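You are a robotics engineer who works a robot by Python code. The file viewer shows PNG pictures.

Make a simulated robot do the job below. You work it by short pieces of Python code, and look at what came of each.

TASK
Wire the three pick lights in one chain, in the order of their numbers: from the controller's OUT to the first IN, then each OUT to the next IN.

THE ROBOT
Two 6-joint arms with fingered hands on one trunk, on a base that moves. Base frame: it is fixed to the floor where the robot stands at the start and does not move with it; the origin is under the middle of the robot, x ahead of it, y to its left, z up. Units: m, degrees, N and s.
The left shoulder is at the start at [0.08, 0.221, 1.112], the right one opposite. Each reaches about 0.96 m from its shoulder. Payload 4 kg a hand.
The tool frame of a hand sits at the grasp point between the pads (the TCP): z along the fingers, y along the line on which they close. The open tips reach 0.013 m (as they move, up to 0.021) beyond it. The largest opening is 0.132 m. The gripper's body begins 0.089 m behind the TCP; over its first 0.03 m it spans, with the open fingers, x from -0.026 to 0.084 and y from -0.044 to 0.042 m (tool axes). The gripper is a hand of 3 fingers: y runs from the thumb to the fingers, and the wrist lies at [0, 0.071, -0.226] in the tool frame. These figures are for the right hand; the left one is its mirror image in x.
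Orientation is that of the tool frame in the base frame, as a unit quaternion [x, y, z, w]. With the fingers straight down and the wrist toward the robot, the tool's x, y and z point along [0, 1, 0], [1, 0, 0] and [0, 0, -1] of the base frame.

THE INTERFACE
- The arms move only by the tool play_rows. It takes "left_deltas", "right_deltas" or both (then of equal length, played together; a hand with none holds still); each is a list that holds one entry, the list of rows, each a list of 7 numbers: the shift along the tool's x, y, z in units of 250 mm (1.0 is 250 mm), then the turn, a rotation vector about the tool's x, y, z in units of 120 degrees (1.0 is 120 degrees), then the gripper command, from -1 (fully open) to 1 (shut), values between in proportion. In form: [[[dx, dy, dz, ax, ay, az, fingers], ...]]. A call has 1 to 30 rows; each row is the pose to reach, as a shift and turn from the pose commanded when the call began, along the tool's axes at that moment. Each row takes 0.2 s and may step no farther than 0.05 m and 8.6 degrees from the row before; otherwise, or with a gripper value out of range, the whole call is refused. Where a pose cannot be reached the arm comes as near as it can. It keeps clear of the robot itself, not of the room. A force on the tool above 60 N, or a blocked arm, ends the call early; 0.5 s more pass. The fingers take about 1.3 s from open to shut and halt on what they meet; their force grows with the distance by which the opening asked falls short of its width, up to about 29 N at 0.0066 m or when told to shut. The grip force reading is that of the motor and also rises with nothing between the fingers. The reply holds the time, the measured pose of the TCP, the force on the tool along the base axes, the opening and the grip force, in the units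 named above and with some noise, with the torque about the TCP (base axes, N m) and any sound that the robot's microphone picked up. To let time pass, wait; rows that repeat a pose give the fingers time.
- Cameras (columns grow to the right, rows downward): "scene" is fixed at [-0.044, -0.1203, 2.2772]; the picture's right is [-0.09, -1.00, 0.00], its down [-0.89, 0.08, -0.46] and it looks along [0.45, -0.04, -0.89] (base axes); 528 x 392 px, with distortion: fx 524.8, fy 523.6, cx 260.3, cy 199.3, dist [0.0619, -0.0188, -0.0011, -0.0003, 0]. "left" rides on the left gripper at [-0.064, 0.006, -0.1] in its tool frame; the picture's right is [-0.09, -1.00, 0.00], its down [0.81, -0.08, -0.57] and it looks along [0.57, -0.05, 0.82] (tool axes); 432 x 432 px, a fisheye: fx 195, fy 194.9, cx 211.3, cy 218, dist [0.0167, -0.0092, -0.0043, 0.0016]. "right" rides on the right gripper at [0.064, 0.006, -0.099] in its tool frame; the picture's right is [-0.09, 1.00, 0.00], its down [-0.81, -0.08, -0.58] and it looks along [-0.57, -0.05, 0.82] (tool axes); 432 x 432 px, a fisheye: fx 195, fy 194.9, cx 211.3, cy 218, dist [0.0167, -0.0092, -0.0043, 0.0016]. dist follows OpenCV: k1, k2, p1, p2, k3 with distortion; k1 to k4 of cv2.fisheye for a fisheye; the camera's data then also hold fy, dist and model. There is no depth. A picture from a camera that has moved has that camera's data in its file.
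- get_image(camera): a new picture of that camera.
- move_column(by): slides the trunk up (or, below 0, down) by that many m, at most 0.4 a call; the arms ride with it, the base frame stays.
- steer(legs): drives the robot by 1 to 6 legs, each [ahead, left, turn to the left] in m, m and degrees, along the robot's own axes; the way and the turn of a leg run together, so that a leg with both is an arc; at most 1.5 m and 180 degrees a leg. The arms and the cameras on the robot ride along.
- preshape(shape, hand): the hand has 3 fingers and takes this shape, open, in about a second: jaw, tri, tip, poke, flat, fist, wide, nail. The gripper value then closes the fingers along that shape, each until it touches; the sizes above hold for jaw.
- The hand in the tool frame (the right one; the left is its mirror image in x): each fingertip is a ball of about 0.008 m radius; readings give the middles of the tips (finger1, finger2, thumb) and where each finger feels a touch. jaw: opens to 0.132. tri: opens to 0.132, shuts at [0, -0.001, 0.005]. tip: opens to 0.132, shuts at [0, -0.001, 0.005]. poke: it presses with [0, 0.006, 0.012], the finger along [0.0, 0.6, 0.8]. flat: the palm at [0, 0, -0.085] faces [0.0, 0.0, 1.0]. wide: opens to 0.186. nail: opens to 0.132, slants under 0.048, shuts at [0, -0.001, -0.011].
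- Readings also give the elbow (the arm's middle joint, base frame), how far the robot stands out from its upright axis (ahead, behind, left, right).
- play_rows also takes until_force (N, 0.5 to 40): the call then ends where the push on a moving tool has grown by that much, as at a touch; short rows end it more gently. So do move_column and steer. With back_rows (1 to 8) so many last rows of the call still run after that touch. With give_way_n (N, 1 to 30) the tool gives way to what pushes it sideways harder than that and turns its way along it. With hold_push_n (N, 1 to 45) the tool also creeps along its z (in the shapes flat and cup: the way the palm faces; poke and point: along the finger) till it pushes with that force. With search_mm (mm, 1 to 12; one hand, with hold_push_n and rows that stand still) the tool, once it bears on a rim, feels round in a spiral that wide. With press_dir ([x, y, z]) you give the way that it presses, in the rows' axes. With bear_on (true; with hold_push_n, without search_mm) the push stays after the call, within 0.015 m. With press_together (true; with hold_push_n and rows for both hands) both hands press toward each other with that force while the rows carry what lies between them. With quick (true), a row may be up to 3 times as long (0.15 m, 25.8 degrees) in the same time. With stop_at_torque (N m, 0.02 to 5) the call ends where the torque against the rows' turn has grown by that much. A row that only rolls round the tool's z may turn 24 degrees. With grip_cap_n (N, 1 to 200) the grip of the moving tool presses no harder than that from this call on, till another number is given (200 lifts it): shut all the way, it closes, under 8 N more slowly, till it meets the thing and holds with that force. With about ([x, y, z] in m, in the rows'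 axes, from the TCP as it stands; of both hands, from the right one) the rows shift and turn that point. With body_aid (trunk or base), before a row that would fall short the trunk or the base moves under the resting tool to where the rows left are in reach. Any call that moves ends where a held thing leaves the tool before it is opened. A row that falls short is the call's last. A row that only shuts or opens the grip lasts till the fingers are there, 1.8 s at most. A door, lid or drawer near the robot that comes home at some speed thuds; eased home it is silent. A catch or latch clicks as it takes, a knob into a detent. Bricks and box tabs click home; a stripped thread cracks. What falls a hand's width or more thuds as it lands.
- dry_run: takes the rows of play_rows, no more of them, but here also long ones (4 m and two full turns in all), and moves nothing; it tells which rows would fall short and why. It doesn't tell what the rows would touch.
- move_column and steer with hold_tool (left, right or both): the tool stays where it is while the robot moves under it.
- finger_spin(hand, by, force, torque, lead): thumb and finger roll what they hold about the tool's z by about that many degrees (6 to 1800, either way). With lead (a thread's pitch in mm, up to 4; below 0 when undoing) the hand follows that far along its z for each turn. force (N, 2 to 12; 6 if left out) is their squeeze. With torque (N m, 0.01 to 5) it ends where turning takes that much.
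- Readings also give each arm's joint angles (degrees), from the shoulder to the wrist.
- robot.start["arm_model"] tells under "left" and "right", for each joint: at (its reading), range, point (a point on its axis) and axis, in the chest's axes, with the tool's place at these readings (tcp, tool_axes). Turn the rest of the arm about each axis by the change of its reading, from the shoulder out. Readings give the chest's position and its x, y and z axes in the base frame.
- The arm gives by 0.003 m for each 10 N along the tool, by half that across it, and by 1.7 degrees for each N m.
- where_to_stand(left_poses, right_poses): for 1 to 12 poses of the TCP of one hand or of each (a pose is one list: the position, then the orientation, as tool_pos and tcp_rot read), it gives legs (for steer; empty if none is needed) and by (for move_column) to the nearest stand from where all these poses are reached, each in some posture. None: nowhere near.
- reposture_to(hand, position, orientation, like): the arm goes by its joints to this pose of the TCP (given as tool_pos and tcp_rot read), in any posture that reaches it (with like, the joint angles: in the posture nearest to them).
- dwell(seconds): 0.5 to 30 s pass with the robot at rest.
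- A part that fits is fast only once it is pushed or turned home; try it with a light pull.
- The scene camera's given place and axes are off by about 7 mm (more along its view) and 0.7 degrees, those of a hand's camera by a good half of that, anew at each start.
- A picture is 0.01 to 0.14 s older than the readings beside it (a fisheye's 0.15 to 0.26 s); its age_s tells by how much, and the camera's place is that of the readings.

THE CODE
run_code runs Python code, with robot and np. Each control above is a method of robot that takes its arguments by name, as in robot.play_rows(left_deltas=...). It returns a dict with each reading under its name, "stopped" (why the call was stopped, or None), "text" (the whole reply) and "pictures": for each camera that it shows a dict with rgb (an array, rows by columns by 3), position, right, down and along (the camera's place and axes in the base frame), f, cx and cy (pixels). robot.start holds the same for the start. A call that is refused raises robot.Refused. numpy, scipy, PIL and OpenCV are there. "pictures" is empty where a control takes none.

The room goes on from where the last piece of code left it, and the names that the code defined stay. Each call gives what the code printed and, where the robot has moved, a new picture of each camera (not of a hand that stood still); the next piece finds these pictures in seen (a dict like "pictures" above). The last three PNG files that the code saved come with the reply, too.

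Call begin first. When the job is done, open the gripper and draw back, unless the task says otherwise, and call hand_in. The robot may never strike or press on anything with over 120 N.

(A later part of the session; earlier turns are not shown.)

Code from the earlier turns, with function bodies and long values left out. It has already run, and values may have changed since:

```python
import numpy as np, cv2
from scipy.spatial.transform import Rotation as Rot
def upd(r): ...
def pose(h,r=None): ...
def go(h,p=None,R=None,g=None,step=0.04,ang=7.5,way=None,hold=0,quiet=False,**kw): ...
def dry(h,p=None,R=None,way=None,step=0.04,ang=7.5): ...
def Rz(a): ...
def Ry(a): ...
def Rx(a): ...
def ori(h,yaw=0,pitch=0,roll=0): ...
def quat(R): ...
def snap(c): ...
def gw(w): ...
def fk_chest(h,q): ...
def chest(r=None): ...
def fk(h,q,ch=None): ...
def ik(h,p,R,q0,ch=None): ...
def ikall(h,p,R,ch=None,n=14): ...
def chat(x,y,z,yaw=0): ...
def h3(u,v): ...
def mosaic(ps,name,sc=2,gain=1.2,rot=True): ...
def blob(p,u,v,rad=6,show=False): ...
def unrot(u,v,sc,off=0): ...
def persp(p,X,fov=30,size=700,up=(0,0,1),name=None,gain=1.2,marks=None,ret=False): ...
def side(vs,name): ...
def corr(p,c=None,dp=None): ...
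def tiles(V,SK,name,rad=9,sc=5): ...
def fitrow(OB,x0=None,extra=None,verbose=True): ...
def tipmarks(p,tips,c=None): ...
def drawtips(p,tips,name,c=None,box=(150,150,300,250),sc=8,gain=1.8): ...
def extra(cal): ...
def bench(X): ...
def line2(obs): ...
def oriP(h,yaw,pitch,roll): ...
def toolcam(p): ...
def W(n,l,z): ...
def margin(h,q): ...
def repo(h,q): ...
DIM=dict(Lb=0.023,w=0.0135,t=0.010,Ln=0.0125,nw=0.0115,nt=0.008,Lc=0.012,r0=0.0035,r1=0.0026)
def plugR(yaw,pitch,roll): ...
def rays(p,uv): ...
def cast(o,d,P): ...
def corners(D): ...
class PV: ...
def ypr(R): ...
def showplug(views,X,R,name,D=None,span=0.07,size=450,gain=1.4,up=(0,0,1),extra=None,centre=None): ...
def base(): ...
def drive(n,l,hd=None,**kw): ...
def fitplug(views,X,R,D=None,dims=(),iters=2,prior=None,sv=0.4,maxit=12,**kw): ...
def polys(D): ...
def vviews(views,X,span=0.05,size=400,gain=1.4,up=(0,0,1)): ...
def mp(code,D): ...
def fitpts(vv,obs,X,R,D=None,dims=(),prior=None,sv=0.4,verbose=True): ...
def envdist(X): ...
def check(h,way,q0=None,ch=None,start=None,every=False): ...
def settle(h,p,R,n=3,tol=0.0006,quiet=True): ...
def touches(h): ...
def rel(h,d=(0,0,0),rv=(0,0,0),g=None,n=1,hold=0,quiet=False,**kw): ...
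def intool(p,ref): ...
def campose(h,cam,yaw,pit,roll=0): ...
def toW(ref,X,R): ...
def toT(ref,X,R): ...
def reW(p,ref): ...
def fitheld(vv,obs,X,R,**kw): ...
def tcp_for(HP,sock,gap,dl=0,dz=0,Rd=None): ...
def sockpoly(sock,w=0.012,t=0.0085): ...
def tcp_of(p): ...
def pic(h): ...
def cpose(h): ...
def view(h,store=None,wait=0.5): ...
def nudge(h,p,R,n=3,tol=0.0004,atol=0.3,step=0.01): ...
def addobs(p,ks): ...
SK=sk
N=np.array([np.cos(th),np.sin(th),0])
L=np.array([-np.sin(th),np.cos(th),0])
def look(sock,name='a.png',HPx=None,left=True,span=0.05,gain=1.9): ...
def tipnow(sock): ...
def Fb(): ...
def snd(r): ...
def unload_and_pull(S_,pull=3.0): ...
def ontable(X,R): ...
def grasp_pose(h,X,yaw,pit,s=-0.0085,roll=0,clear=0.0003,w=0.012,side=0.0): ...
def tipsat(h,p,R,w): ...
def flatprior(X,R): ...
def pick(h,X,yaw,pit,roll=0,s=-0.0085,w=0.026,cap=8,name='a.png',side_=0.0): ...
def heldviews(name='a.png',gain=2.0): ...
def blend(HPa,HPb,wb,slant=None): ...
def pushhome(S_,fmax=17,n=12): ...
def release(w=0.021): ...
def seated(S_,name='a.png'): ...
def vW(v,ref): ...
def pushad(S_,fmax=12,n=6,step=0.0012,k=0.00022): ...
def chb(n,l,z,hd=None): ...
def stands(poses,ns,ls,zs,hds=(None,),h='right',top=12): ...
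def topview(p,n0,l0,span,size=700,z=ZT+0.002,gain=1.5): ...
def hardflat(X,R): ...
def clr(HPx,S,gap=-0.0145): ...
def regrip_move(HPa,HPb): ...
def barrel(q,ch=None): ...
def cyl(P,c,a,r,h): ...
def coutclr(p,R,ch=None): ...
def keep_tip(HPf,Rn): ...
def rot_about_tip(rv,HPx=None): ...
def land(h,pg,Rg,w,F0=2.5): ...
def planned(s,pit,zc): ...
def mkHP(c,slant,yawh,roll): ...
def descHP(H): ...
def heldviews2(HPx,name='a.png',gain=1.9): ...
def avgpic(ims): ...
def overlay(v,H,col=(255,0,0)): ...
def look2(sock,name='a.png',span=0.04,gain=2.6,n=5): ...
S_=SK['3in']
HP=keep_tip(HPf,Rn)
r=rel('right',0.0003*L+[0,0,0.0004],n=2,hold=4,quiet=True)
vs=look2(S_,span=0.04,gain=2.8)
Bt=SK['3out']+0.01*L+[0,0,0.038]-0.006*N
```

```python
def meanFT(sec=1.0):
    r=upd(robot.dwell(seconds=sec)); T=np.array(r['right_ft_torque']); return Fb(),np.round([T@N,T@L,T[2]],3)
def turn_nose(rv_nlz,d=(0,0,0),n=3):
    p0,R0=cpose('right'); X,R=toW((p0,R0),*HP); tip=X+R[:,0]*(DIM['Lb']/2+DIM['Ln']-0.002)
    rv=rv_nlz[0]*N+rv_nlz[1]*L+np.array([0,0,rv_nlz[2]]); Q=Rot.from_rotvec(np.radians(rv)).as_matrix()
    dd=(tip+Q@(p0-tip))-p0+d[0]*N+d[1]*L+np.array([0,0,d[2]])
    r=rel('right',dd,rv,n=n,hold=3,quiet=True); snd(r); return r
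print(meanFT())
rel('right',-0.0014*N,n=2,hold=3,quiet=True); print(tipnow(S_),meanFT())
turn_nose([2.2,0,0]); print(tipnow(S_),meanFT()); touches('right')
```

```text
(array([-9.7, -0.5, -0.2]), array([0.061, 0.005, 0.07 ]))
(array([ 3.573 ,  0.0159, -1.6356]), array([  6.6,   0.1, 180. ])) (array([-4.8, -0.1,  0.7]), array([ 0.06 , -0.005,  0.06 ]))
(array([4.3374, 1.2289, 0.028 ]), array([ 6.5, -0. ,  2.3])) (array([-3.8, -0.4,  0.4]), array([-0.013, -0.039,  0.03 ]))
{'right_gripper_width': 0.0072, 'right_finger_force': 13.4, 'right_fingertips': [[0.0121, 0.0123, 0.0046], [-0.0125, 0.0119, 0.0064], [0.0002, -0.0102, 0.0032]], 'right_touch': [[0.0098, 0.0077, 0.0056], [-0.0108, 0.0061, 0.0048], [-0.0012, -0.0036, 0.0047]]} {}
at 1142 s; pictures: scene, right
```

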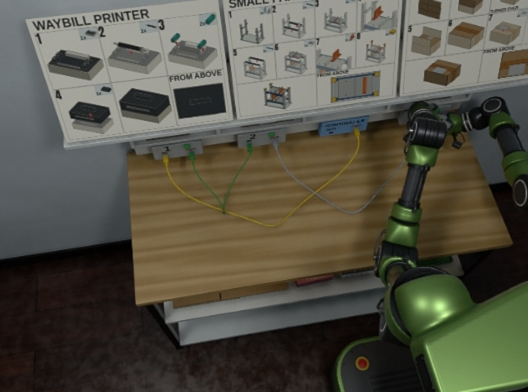

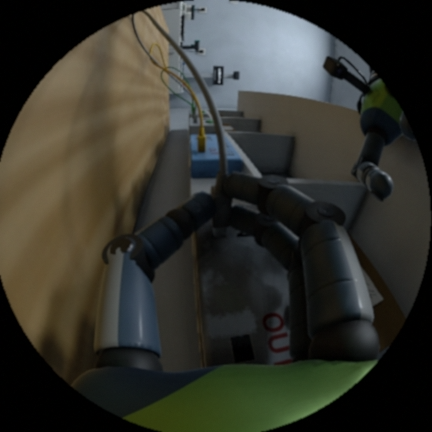

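```python
pushad(S_,fmax=6.0,n=2,step=0.0009); print(meanFT()); touches('right')
vs=look2(S_,span=0.04,gain=2.8)
side(vviews(vs,Bt,0.08,500,gain=2.6),'b.png')
p,R=cpose('right'); print({k:np.round(bench(p+R@t)*1000).astype(int).tolist() for k,t in (('tip',[-.021,.012,.004]),('f30',[-.0235,.03,-.03]),('f60',[-.0245,.04,-.06]),('body',[-.028,0,-.138]))})
```

```text
[ 4.4  1.2 -0. ] [ 6.5 -0.   2.3] [-4.1 -0.2 -0.6] [-0.01, -0.03, 0.05] 13.2 None
[ 6.2  0.8 -0.7] [ 6.4 -0.1  2.3] [-5.   0.2 -0.5] [0.01, -0.04, 0.03] 12.8 None
(array([-3.4, -0. , -0.1]), array([-0.013, -0.039,  0.04 ]))
{'right_gripper_width': 0.0072, 'right_finger_force': 13.4, 'right_fingertips': [[0.0121, 0.0123, 0.0046], [-0.0125, 0.0119, 0.0064], [0.0002, -0.0102, 0.0032]], 'right_touch': [[0.0095, 0.0074, 0.0063], [-0.0117, 0.0059, 0.0048], [-0.0012, -0.0037, 0.0038]]} {}
tip - socket [ 6.3  0.8 -0.7] ypr [ 6.4 -0.1  2.3] F [-4.7 -1.4 -0.1]
{'tip': [-4, -186, 907], 'f30': [-5, -222, 921], 'f60': [-7, -253, 928], 'body': [-2, -326, 880]}
at 1146 s; pictures: scene, a.png, b.png
```

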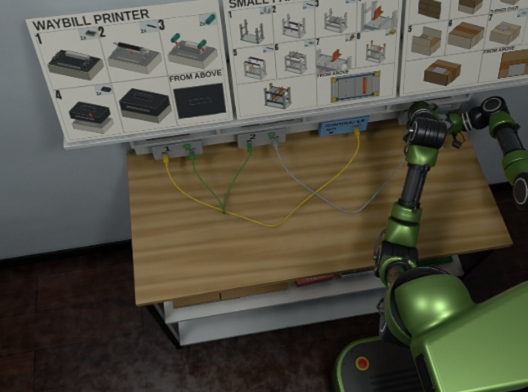

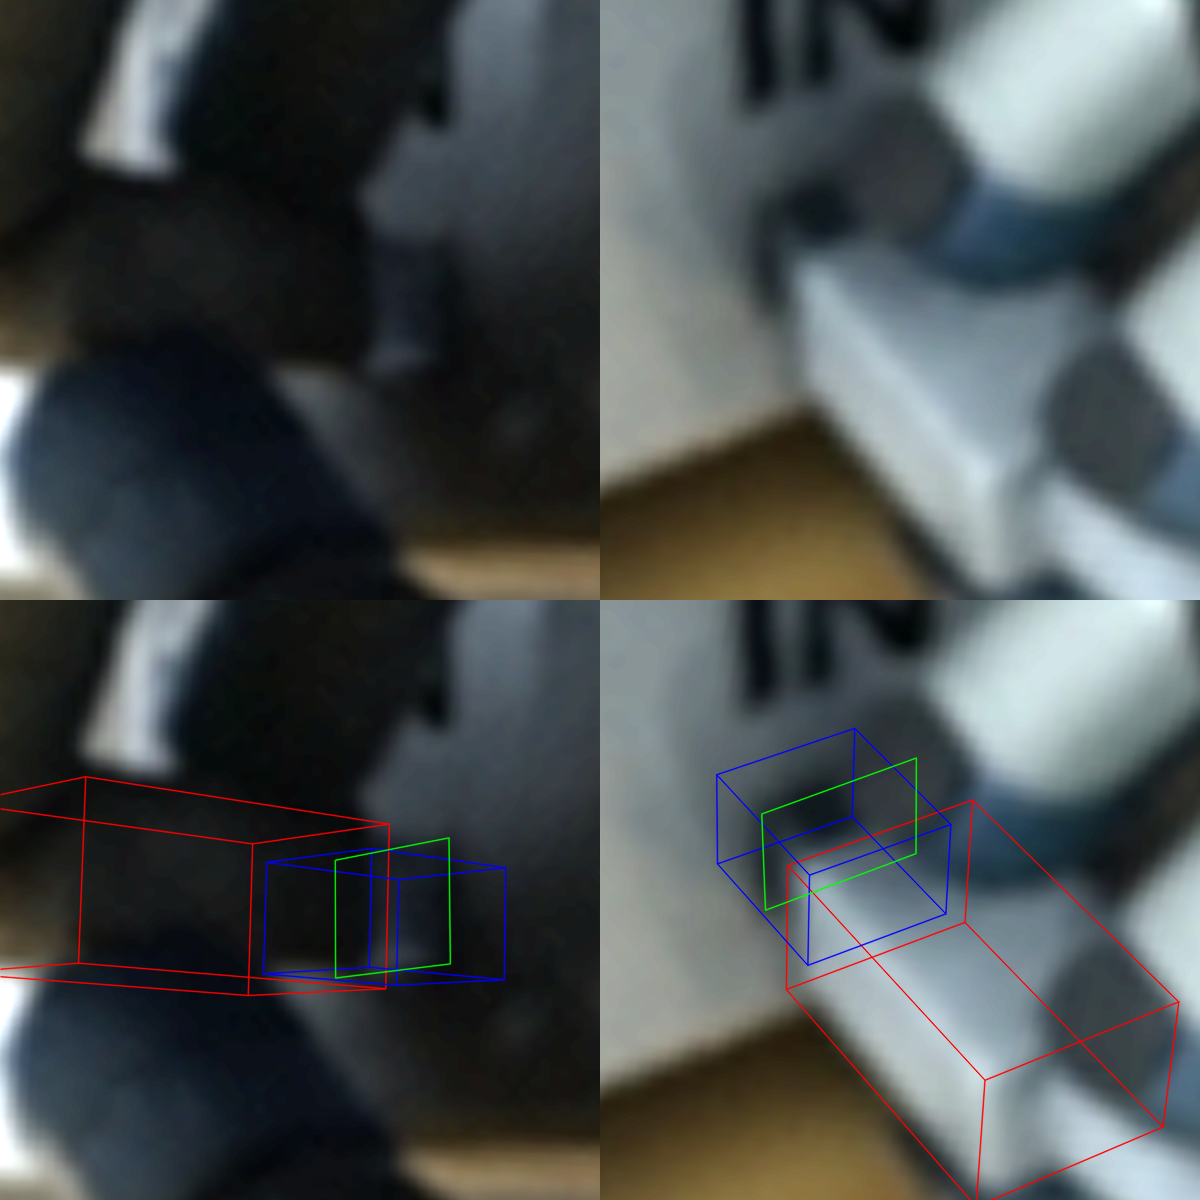

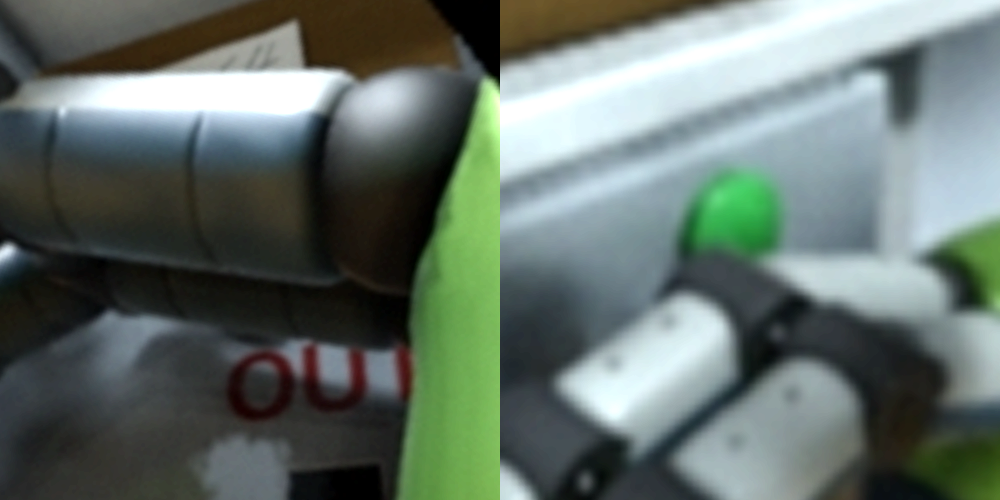

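```python
def clrnow():
    p,R=cpose('right'); return {k:np.round(bench(p+R@t)*1000).astype(int).tolist() for k,t in (('tip',[-.021,.012,.004]),('f30',[-.0235,.03,-.03]),('f60',[-.0245,.04,-.06]),('body',[-.028,0,-.138]))}
for i in range(2):
    turn_nose([0,0,-1.5],n=2); print(tipnow(S_),meanFT(0.6),clrnow())
touches('right')
vs=look2(S_,span=0.05,gain=2.8)
side(vviews(vs,Bt,0.08,500,gain=2.6),'b.png')
```

```text
(array([7.4252, 0.9375, 0.6272]), array([ 4.9, -0.2,  2.2])) (array([ 0.2,  0.4, -1.2]), array([0.014, 0.049, 0.   ])) {'tip': [-3, -186, 908], 'f30': [-5, -222, 922], 'f60': [-7, -252, 929], 'body': [-4, -326, 882]}
(array([ 5.6667,  0.479 , -0.6244]), array([3.5, 0.2, 2.3])) (array([-0.7, -0.4, -0.8]), array([-0.01 ,  0.001,  0.01 ])) {'tip': [-5, -186, 906], 'f30': [-8, -222, 921], 'f60': [-11, -253, 927], 'body': [-10, -326, 880]}
{'right_gripper_width': 0.0072, 'right_finger_force': 12.6, 'right_fingertips': [[0.0121, 0.0123, 0.0046], [-0.0125, 0.0119, 0.0064], [0.0002, -0.0102, 0.0032]], 'right_touch': [[0.0102, 0.0067, 0.006], [-0.0112, 0.0058, 0.005], [-0.0008, -0.0042, 0.0039]]} {}
tip - socket [ 5.6  0.5 -0.7] ypr [3.5 0.2 2.3] F [-1.5 -0.5 -0.2]
at 1150 s; pictures: scene, right, a.png, b.png
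```

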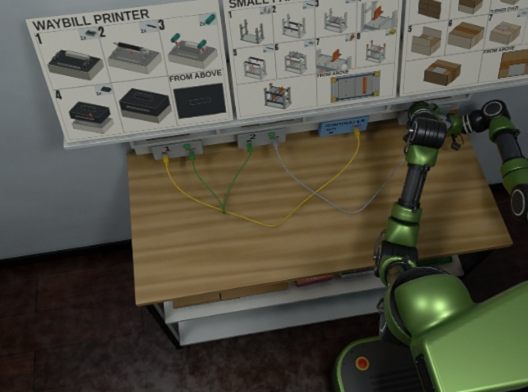

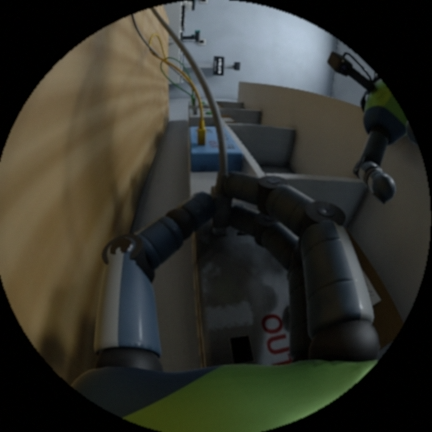

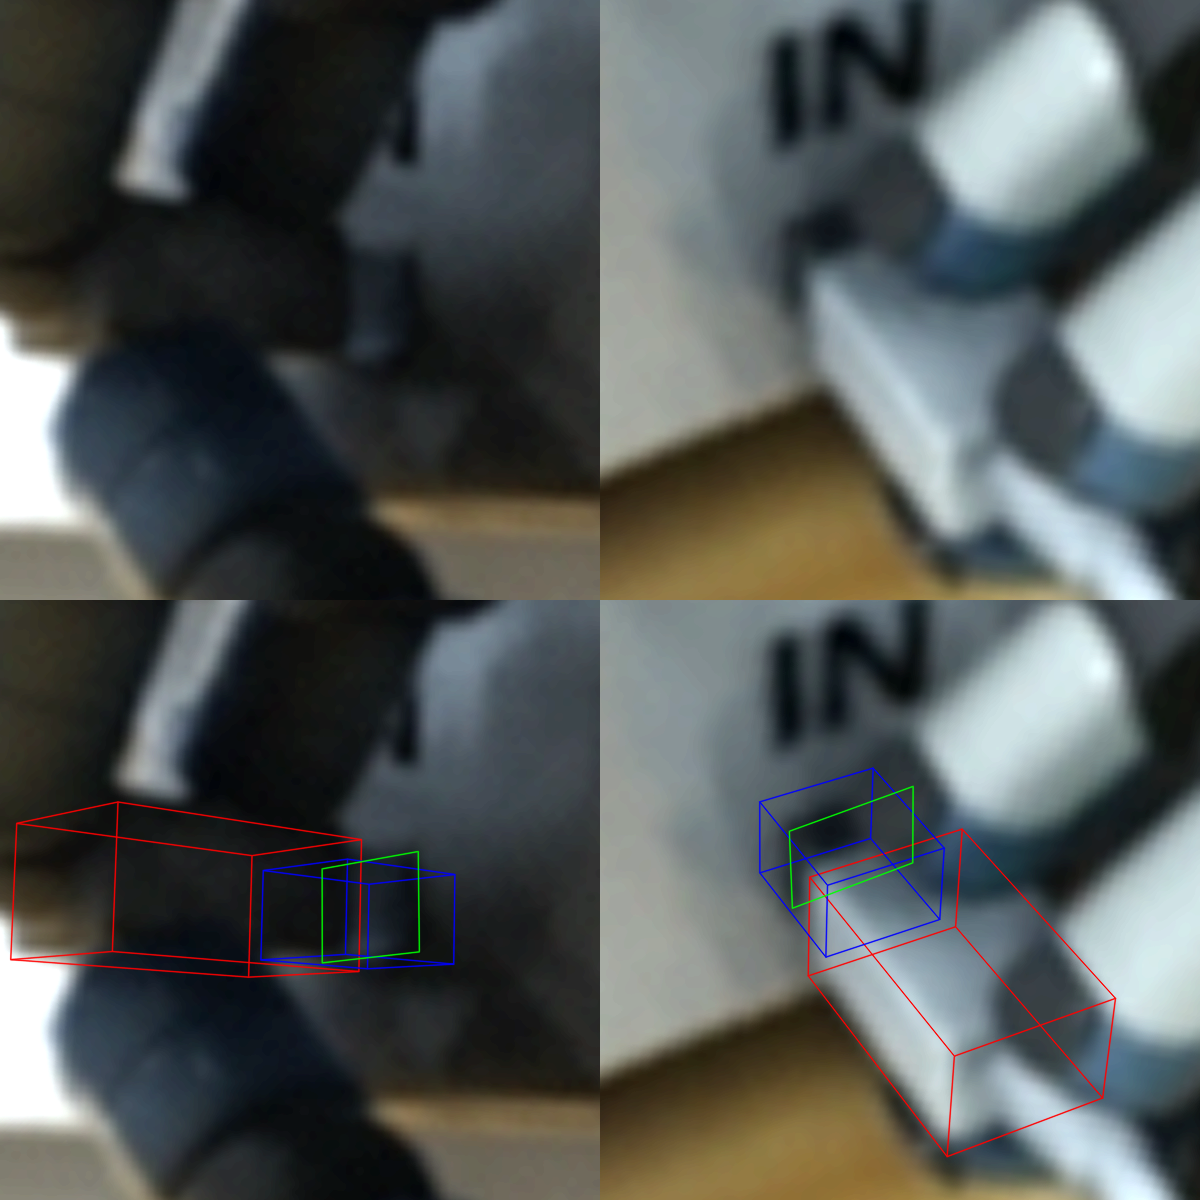

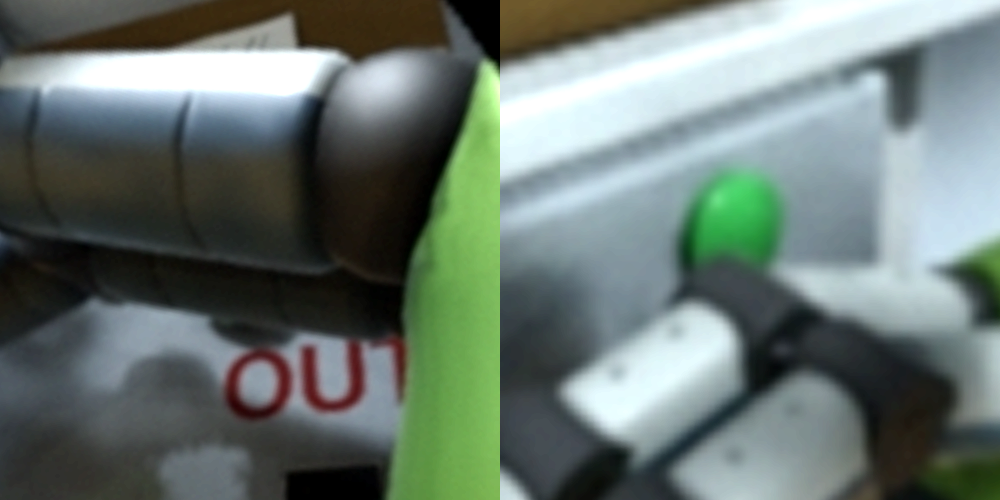

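```python
pushad(S_,fmax=4.5,n=2,step=0.0008); print(meanFT(0.6),clrnow())
for i in range(3):
    f=meanFT(0.5)[0][0]
    if f>-1.8: break
    rel('right',-N*min(0.001,max(0,-f)*0.0002),n=2,hold=3,quiet=True); print(tipnow(S_),Fb())
r=rel('right',g=gw(0.0185),hold=3); snd(r); touches('right'); print(Fb())
vs=look2(S_,span=0.06,gain=2.6)
```

```text
[ 5.8  0.1 -0.7] [3.5 0.2 2.3] [-2.1  1.  -1. ] [-0.05, 0.02, 0.01] 12.8 None
[6.1 0.1 0. ] [3.6 0.3 2.4] [-5.9  0.7 -1.5] [0.02, 0.03, 0.07] 12.8 None
(array([-5.1, -0.1, -0.1]), array([0.  , 0.  , 0.03])) {'tip': [-4, -187, 907], 'f30': [-7, -222, 921], 'f60': [-11, -253, 928], 'body': [-9, -327, 880]}
(array([ 5.8734,  0.862 , -1.4495]), array([3.4, 0.3, 2.3])) [-1.2 -0.6 -0.1]
right t 1156.4 pos [0.8759, -0.6766, 0.8912] q [-0.037, 0.666, 0.743, 0.048] F [-0.2, 0.7, 0.3] T [-0.01, -0.01, -0.03] w 0.0183 gf 0.0 J [9.1, 45.1, 0.0, 38.3, 57.0, -84.1, -102.6] stopped: None
{'right_gripper_width': 0.0183, 'right_finger_force': 0.0, 'right_fingertips': [[0.0116, 0.0184, 0.0047], [-0.0122, 0.0181, 0.005], [-0.0003, -0.0185, 0.0042]]} {}
[-0.1  0.7  0.3]
tip - socket [ 6.   1.1 -1.7] ypr [3.4 0.3 2.3] F [-1.1  0.8  0. ]
at 1157 s; pictures: scene, right, a.png
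```

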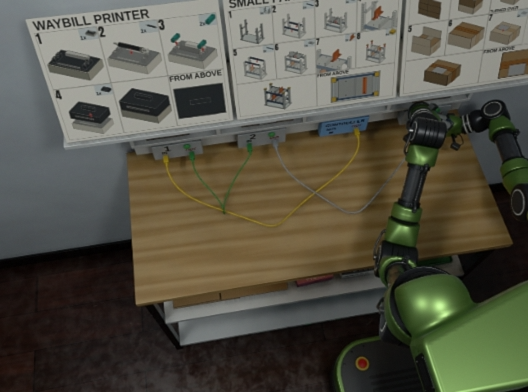

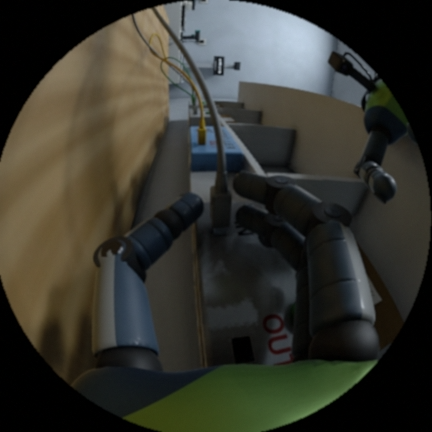

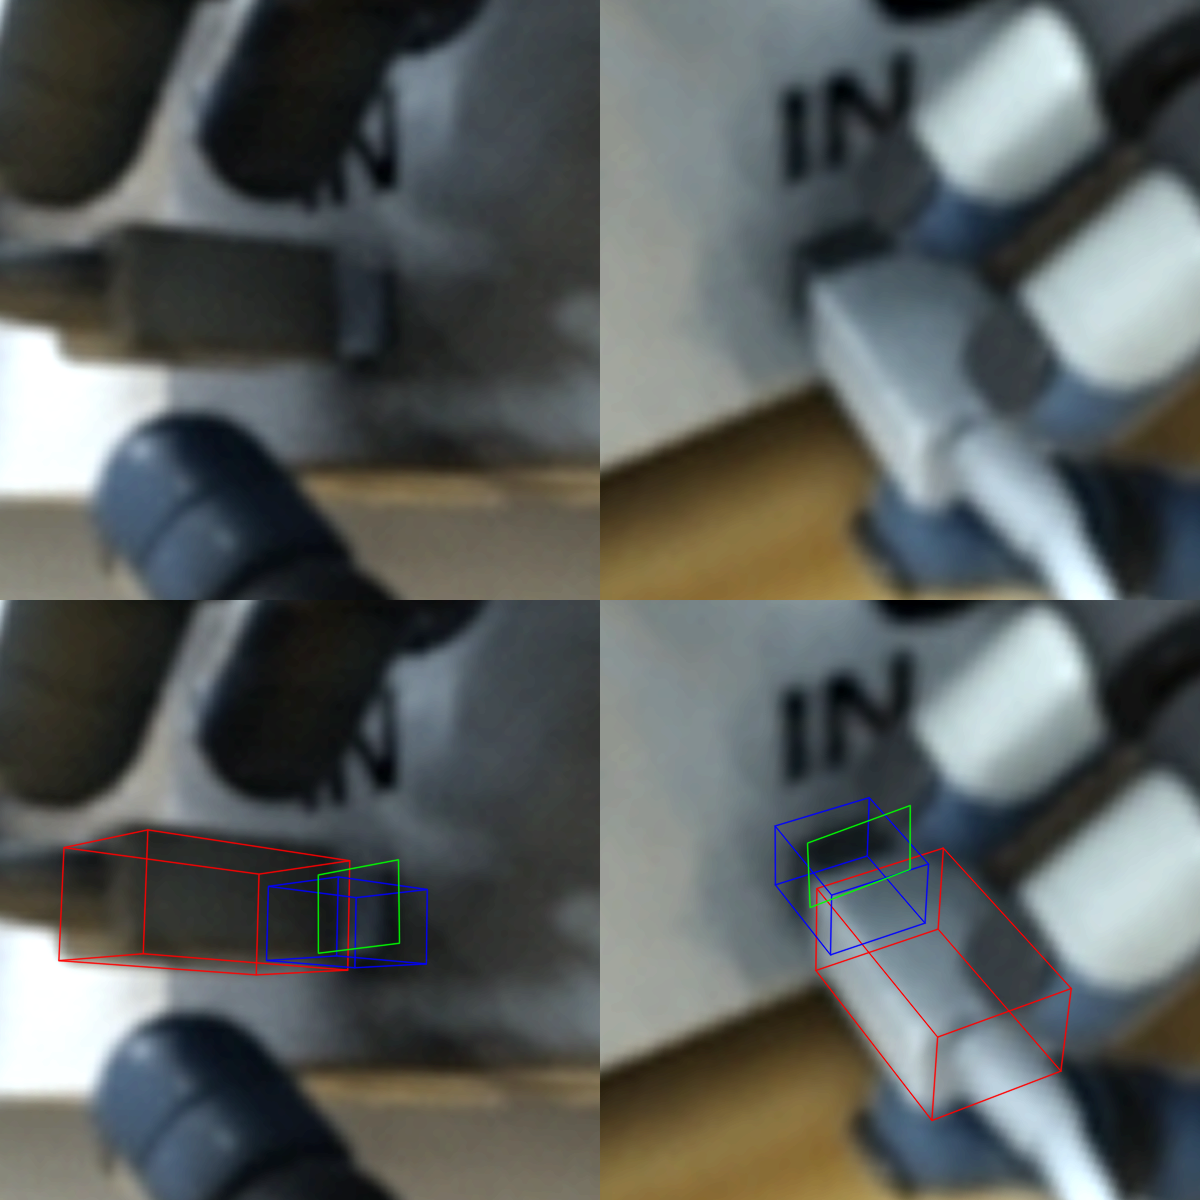

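```python
Xm,Rm=toW(cpose('right'),*HP)
Xa=Xm+0.0008*L+[0,0,0.0005]-0.0005*N; Ra=plugR(1.2,0.5,0)
if Ra[:,2]@Rm[:,2]<0: Ra=Ra@np.diag([1,-1,-1])
HPa=toT(cpose('right'),Xa,Ra); print(descHP(HPa))
HPn=mkHP([-0.0095,0,0.0087],11,-5,2)
d,rv=regrip_move(HPa,HPn)
p0,R0=pose('right'); p1=p0+d; R1=Rot.from_rotvec(np.radians(rv)).as_matrix()@R0
for dn in (0,0.0075):
    print({k:np.round(bench(p1+dn*N+R1@t)*1000).astype(int).tolist() for k,t in (('tip',[-.021,.012,.004]),('f30',[-.0235,.03,-.03]),('f60',[-.0245,.04,-.06]),('body',[-.028,0,-.138]))})
check('right',[(p1,R1,None),(p1+0.008*N,R1,None)])
r=rel('right',d,rv,n=6,hold=2,until_force=3); snd(r); touches('right')
HP=HPn
vs=look2(S_,span=0.06,gain=2.6)
```

```text
c [-4.7  0.4  9.2] slant 1.6 yawh -6.7 roll 6.3
shift n,l,z mm [-5.9  2.7  0.8] rot [-3.   2.7 -9.2]
{'tip': [-8, -186, 906], 'f30': [-16, -220, 922], 'f60': [-24, -249, 931], 'body': [-37, -324, 887]}
{'tip': [-1, -186, 906], 'f30': [-9, -220, 922], 'f60': [-17, -249, 931], 'body': [-30, -324, 887]}
rows 3 end q [  8.  37.  56.  52. -82. -87.] margin 31.457 @0; ikerr -0.000 @1; jump -10.548 @0; wrist 0.089 face@0; elbow 0.187 table@1; fore 0.162 table@1; tcp 0.020 face@2; cam 0.072 table@0;
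right t 1158.7 pos [0.8675, -0.6731, 0.892] q [0.031, 0.687, 0.72, 0.092] F [-0.4, 0.0, 0.5] T [0.02, 0.01, -0.01] w 0.0179 gf 0.1 J [8.4, 34.2, 0.0, 60.3, 52.2, -83.7, -85.6] stopped: None
{'right_gripper_width': 0.0179, 'right_finger_force': 0.1, 'right_fingertips': [[0.0123, 0.0169, 0.0045], [-0.0122, 0.0181, 0.005], [-0.0003, -0.0185, 0.0042]]} {}
tip - socket [ 4.8  0.6 -0.3] ypr [1.2 0.3 0.2] F [-0.  -0.5  0. ]
at 1159 s; pictures: scene, right, a.png
```

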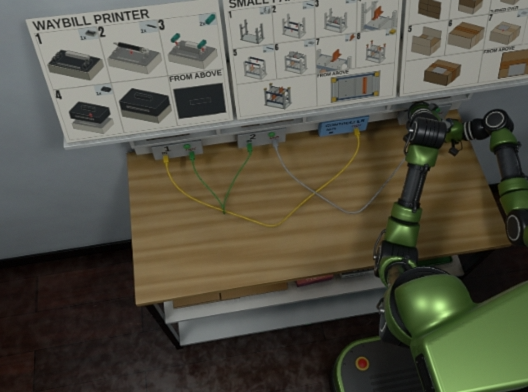

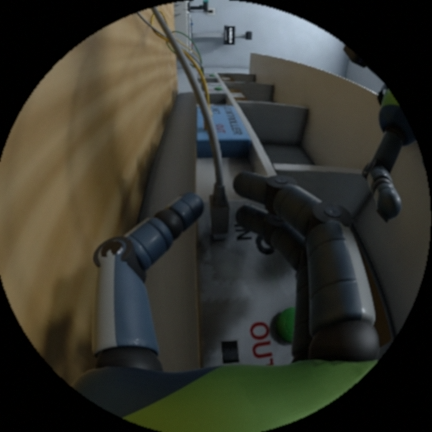

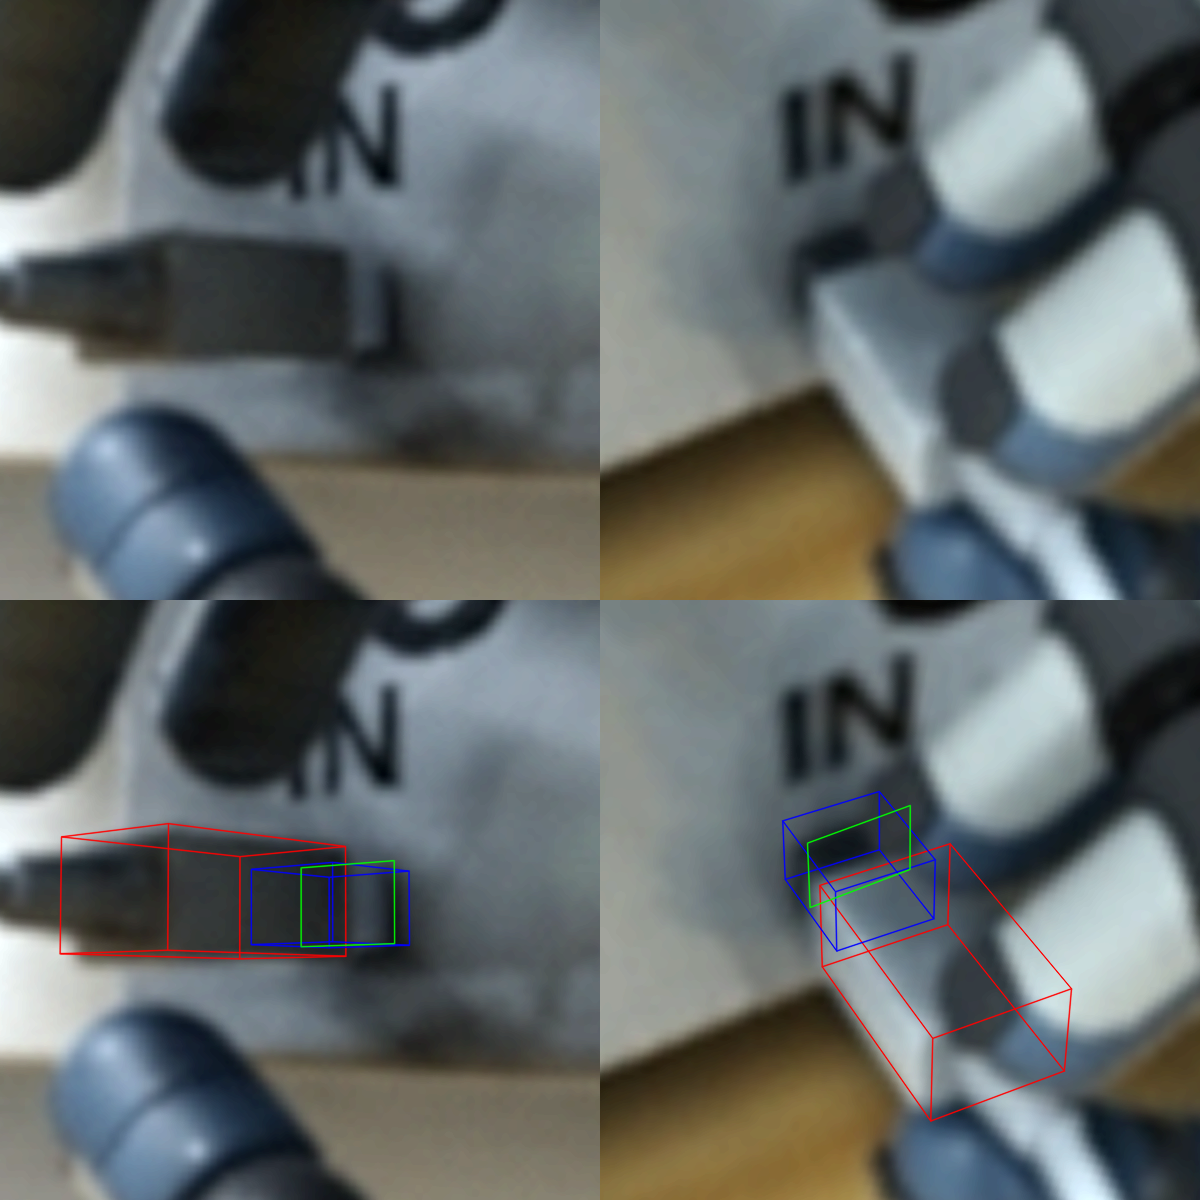

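```python
rel('right',0.0007*L+[0,0,-0.0005],hold=2,quiet=True)
r=rel('right',g=1.0,hold=3,grip_cap_n=5); snd(r); touches('right'); f,T=meanFT(0.6); print(f,T,tipnow(S_))
if abs(f[2])>1.2 or abs(f[1])>1.2:
    rel('right',np.clip(f[1]*0.0002,-0.0008,0.0008)*L+[0,0,np.clip(f[2]*0.0002,-0.0008,0.0008)],n=2,hold=3,quiet=True); print(Fb())
r=rel('right',g=1.0,hold=3,grip_cap_n=18); snd(r); touches('right'); print(meanFT(0.6),tipnow(S_))
turn_nose([0,0,1.8],d=(0.0005,0,0)); print(meanFT(0.6),tipnow(S_),clrnow())
vs=look2(S_,span=0.06,gain=2.6)
```

```text
right t 1161.5 pos [0.8674, -0.6732, 0.8915] q [0.032, 0.687, 0.72, 0.092] F [-1.0, -0.6, 0.1] T [0.03, -0.02, -0.03] w 0.0029 gf 5.2 J [8.4, 34.2, 0.0, 60.0, 52.3, -83.5, -85.8] stopped: None
{'right_gripper_width': 0.0029, 'right_finger_force': 5.2, 'right_fingertips': [[0.0123, 0.0109, 0.0063], [-0.0119, 0.0125, 0.0058], [0.0006, -0.0122, 0.0052]], 'right_touch': [[0.0115, 0.0052, 0.0052], [-0.0116, 0.0058, 0.0062], [-0.0002, -0.0053, 0.0047]]} {}
[-0.2 -0.4  0.7] [-0.021 -0.008  0.01 ] (array([ 5.8878,  1.1769, -1.7465]), array([1.1, 0.3, 0.2]))
right t 1163.0 pos [0.8675, -0.673, 0.8914] q [0.031, 0.687, 0.72, 0.091] F [0.1, -0.3, -0.5] T [-0.02, -0.03, -0.01] w 0.0036 gf 17.6 J [8.4, 34.2, 0.0, 60.0, 52.3, -83.5, -85.8] stopped: None
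{'right_gripper_width': 0.0036, 'right_finger_force': 17.6, 'right_fingertips': [[0.012, 0.0106, 0.0045], [-0.0122, 0.0114, 0.006], [0.0002, -0.0112, 0.0037]], 'right_touch': [[0.0103, 0.0056, 0.0034], [-0.0106, 0.006, 0.0053], [0.0, -0.0053, 0.0046]]} {}
(array([ 0.4, -0.3,  0.8]), array([0.004, 0.04 , 0.01 ])) (array([ 5.9822,  1.404 , -1.8897]), array([1.1, 0.2, 0.2]))
(array([-4. ,  0.1,  0.1]), array([ 0.009, -0.011,  0.02 ])) (array([ 5.3883,  1.1558, -0.4494]), array([3.1, 0.2, 0.1])) {'tip': [-10, -186, 906], 'f30': [-17, -220, 922], 'f60': [-23, -250, 931], 'body': [-34, -325, 887]}
tip - socket [ 5.5  1.1 -0.5] ypr [3.1 0.2 0.1] F [-3.   0.8 -0.3]
at 1166 s; pictures: scene, right, a.png
```

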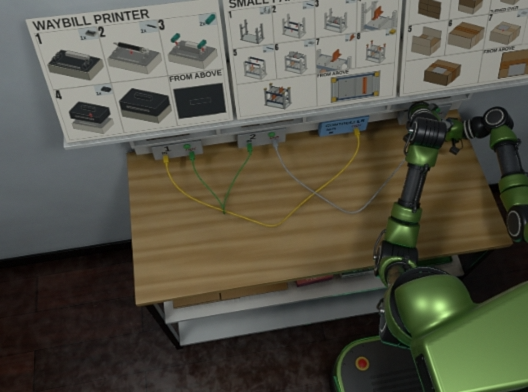

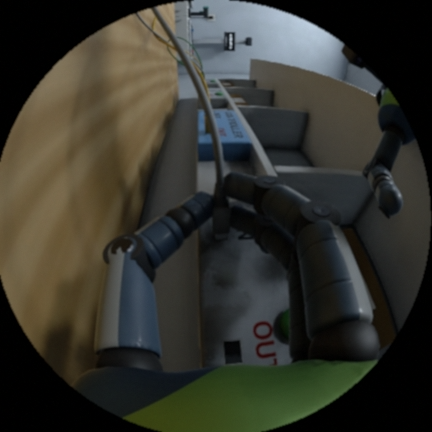

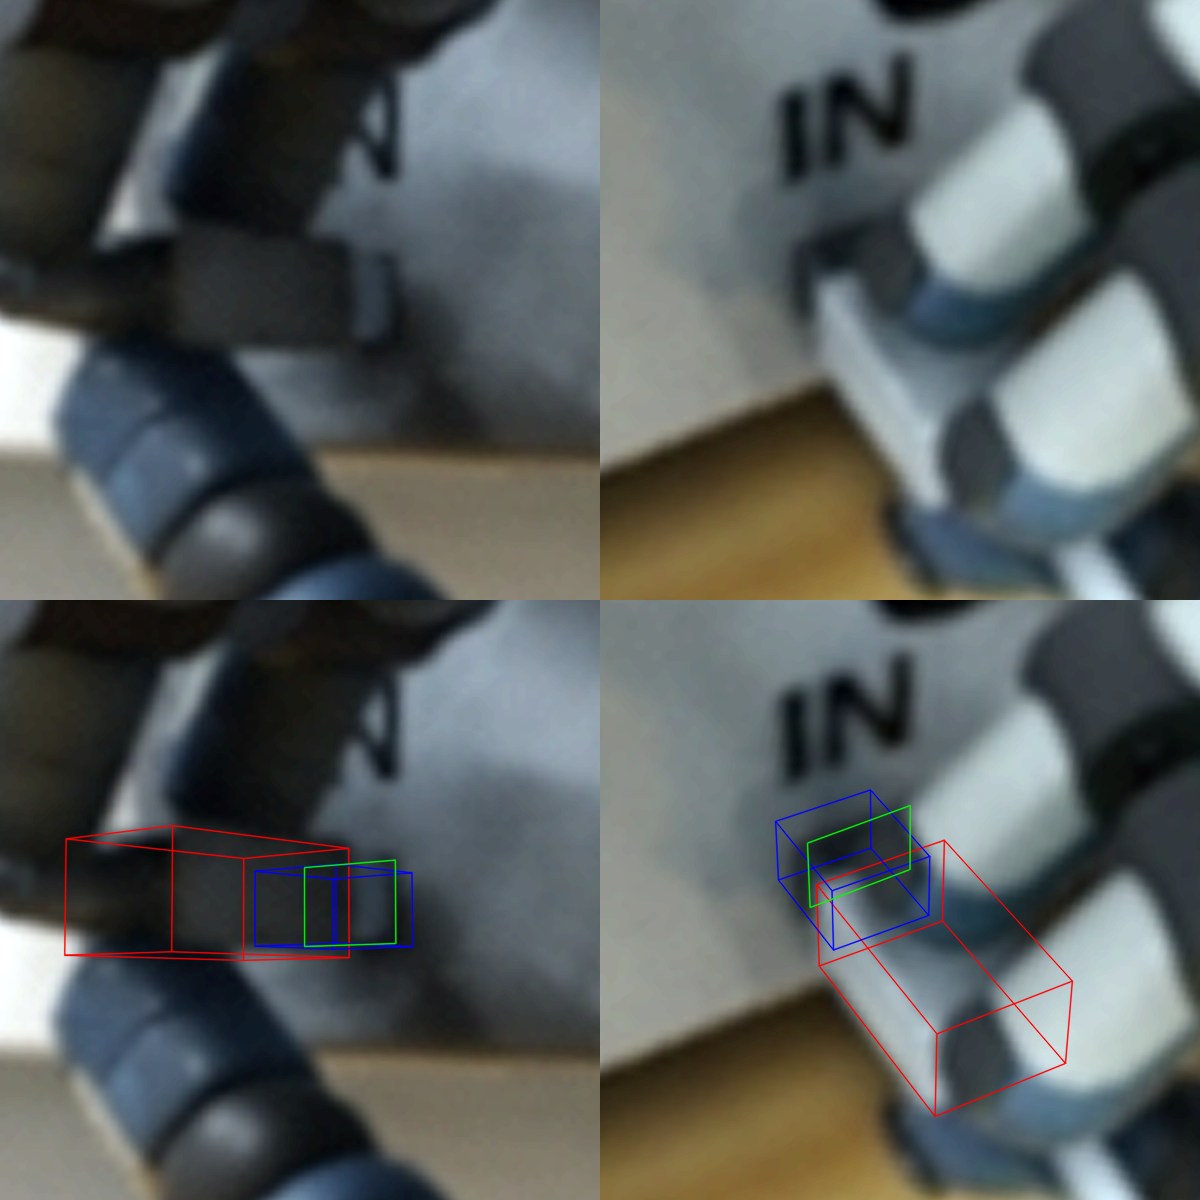

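```python
sn=pushad(S_,fmax=21,n=12); print('snapped',sn); touches('right'); print(clrnow())
vs=look2(S_,span=0.06,gain=2.6)
side(vviews(vs,Bt,0.08,500,gain=2.6),'b.png')
```

```text
[ 6.2  2.1 -0.5] [3.1 0.1 0.1] [-4.  -0.7  0.1] [-0.01, 0.04, 0.02] 18.0 None
[ 6.9  0.9 -1.1] [ 3.2 -0.   0.1] [-6.5  0.9  0. ] [0.0, 0.0, 0.03] 18.0 None
[ 7.5  0.8 -1.2] [3.2 0.  0.1] [-7.5  0.4 -0.5] [-0.03, 0.02, 0.03] 17.9 None
[ 7.8  1.  -1.3] [3.2 0.1 0.1] [-9.   0.3 -0.5] [-0.02, 0.0, 0.05] 18.2 None
[ 7.5  1.2 -1.4] [3.4 0.1 0.1] [-12.7  -1.   -0.4] [-0.02, 0.02, 0.04] 17.7 None
[10.7  1.1 -0.5] [3.2 0.  0.2] [-9.7  0.9  0.6] [0.05, -0.02, 0.07] 18.2 None
[10.8  1.3 -0.4] [3.2 0.  0.2] [-10.3  -1.8   0.2] [0.03, -0.04, 0.06] 18.5 None
[12.1  0.7 -0.5] [3.3 0.1 0.2] [-10.9  -0.2  -0.1] [-0.02, 0.04, -0.01] 18.0 None
   >> heard: snap
[12.4  0.8 -0.3] [3.3 0.1 0.2] [-13.3  -2.4  -0.4] [0.02, 0.01, 0.07] 18.4 None
snapped True
{'right_gripper_width': 0.0044, 'right_finger_force': 18.4, 'right_fingertips': [[0.012, 0.0106, 0.0045], [-0.0119, 0.0122, 0.0058], [-0.0005, -0.0095, 0.0041]], 'right_touch': [[0.0106, 0.0045, 0.0038], [-0.0106, 0.0052, 0.0051], [0.0002, -0.0053, 0.0039]]} {}
{'tip': [-3, -186, 906], 'f30': [-9, -220, 922], 'f60': [-16, -250, 931], 'body': [-26, -326, 887]}
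tip - socket [12.4  0.8 -0.3] ypr [3.4 0.1 0.2] F [-12.8  -1.5  -0.1]
at 1177 s; pictures: scene, right, a.png, b.png
```

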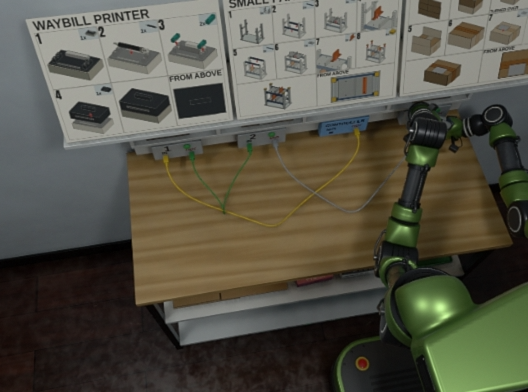

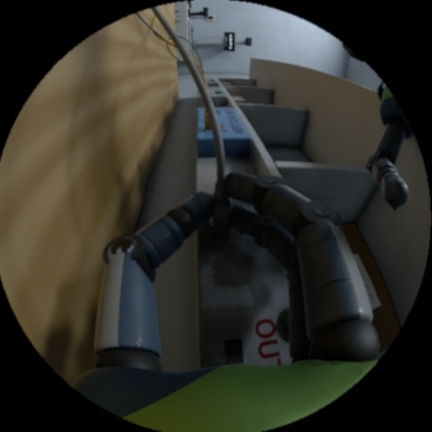

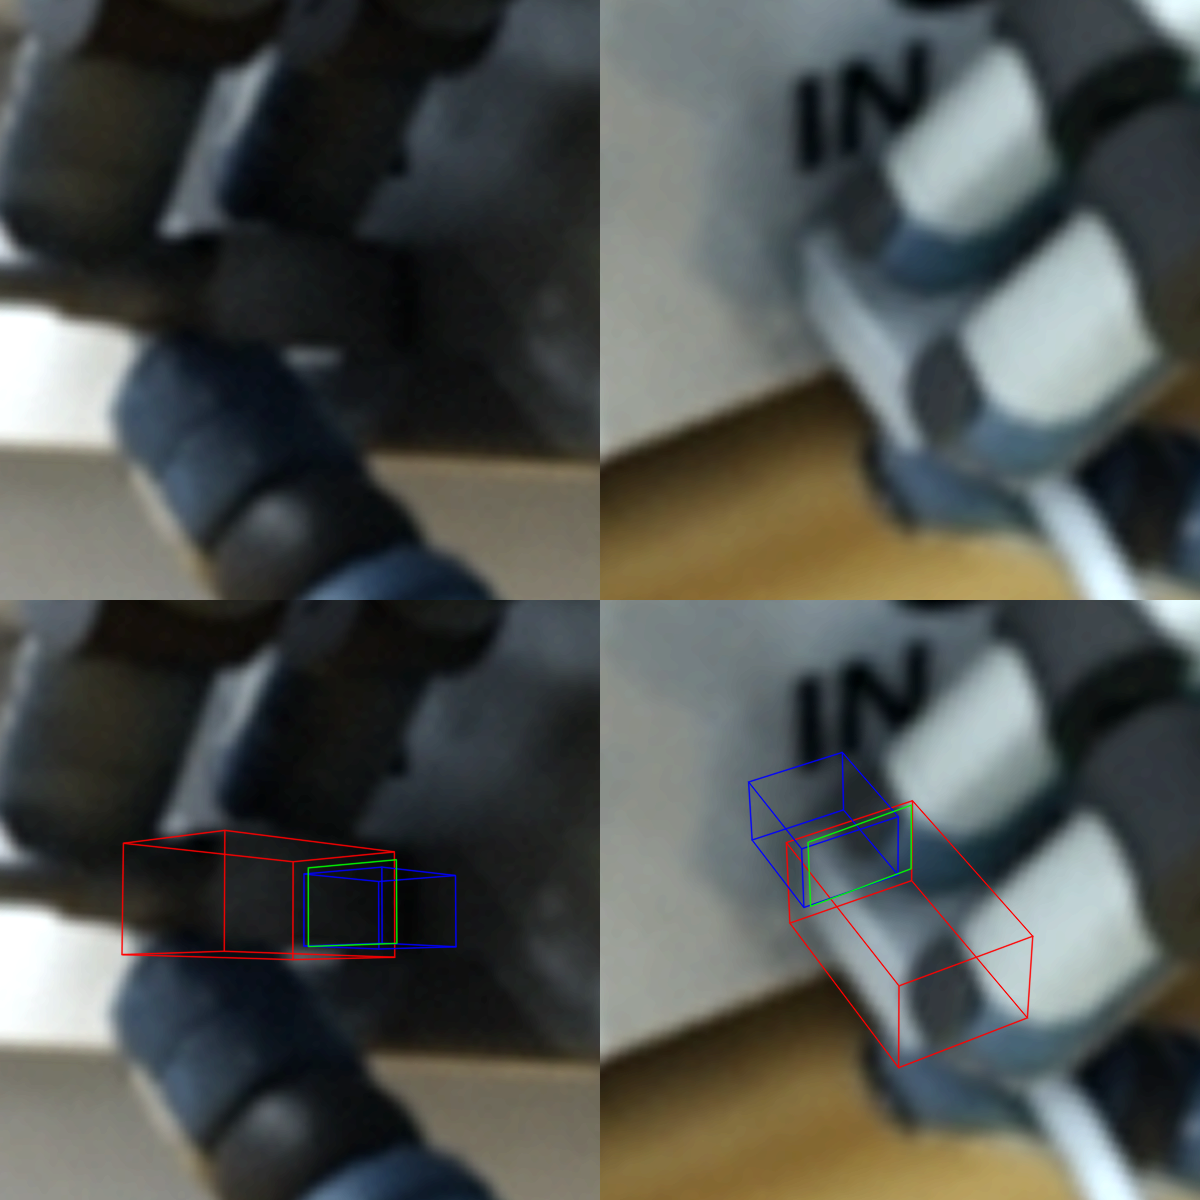

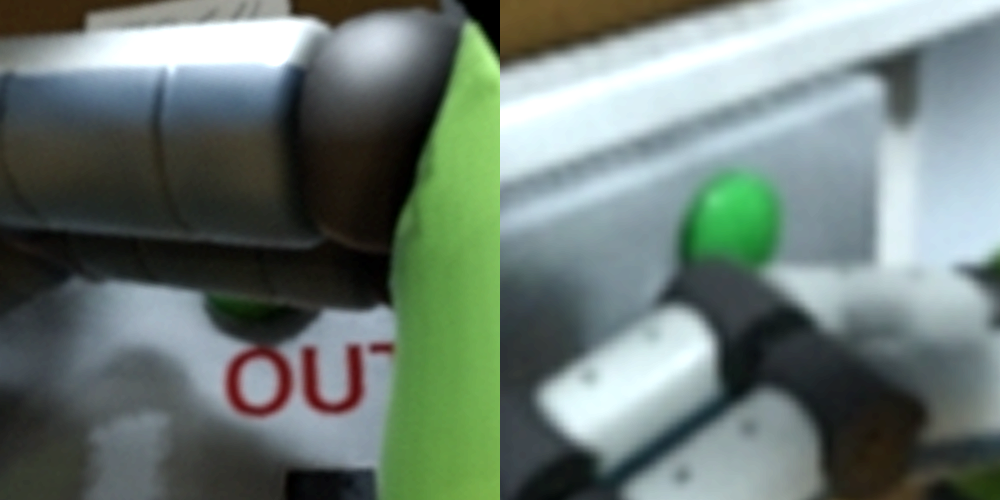

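```python
unload_and_pull(S_); touches('right')
for i in range(5):
    if meanFT(0.5)[0][0]<-4.0: break
    rel('right',0.0008*N,hold=2,quiet=True)
print(Fb(),tipnow(S_))
r=rel('right',g=gw(0.021),hold=2); snd(r); touches('right'); print(clrnow())
r=rel('right',-0.008*N-0.003*L,hold=1,until_force=4,quiet=True); print(Fb(),r['stopped'])
r=rel('right',-0.018*N-0.030*L,n=4,until_force=4,quiet=True); print(Fb(),r['stopped']); snd(r)
seated(S_)
```

```text
unloaded [12.0626  1.3762  0.3525] [-7.7  0.5 -0.3]
pull [11.9165  1.307   0.4386] [-6.1 -1.   0.3]
pull [11.5556  1.1767 -0.1223] [-2.3 -1.  -1.2]
pull [11.3827  1.2491 -0.145 ] [ 0.2 -0.5  0.5]
pull [10.625   1.6863  0.1907] [ 4.5 -0.8  0.3]
rest [12.1707  1.4026 -0.2101] [ 0.1 -1.3 -0.2]
{'right_gripper_width': 0.0044, 'right_finger_force': 18.5, 'right_fingertips': [[0.012, 0.0106, 0.0045], [-0.0115, 0.0106, 0.0064], [0.0003, -0.0111, 0.0043]], 'right_touch': [[0.0115, 0.005, 0.0041], [-0.0116, 0.006, 0.0041], [-0.0002, -0.0054, 0.0045]]} {}
[-4.4 -0.3  1.4] (array([12.3982,  1.4877, -0.2781]), array([3.1, 0. , 0.2]))
right t 1187.7 pos [0.875, -0.6734, 0.892] q [0.021, 0.688, 0.721, 0.079] F [0.4, -0.6, -1.0] T [0.0, 0.01, -0.01] w 0.0221 gf 0.2 J [8.4, 37.4, 0.0, 54.6, 52.6, -83.7, -88.5] stopped: None
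{'right_gripper_width': 0.0221, 'right_finger_force': 0.2, 'right_fingertips': [[0.0123, 0.0183, 0.0058], [-0.0124, 0.0192, 0.0053], [-0.0001, -0.0198, 0.0036]]} {}
{'tip': [-1, -185, 906], 'f30': [-8, -220, 922], 'f60': [-15, -249, 930], 'body': [-25, -325, 887]}
[ 0.2 -0.1  0.3] None
[ 0.3 -0.2 -0.2] None
at 1191 s; pictures: scene, right, a.png
```

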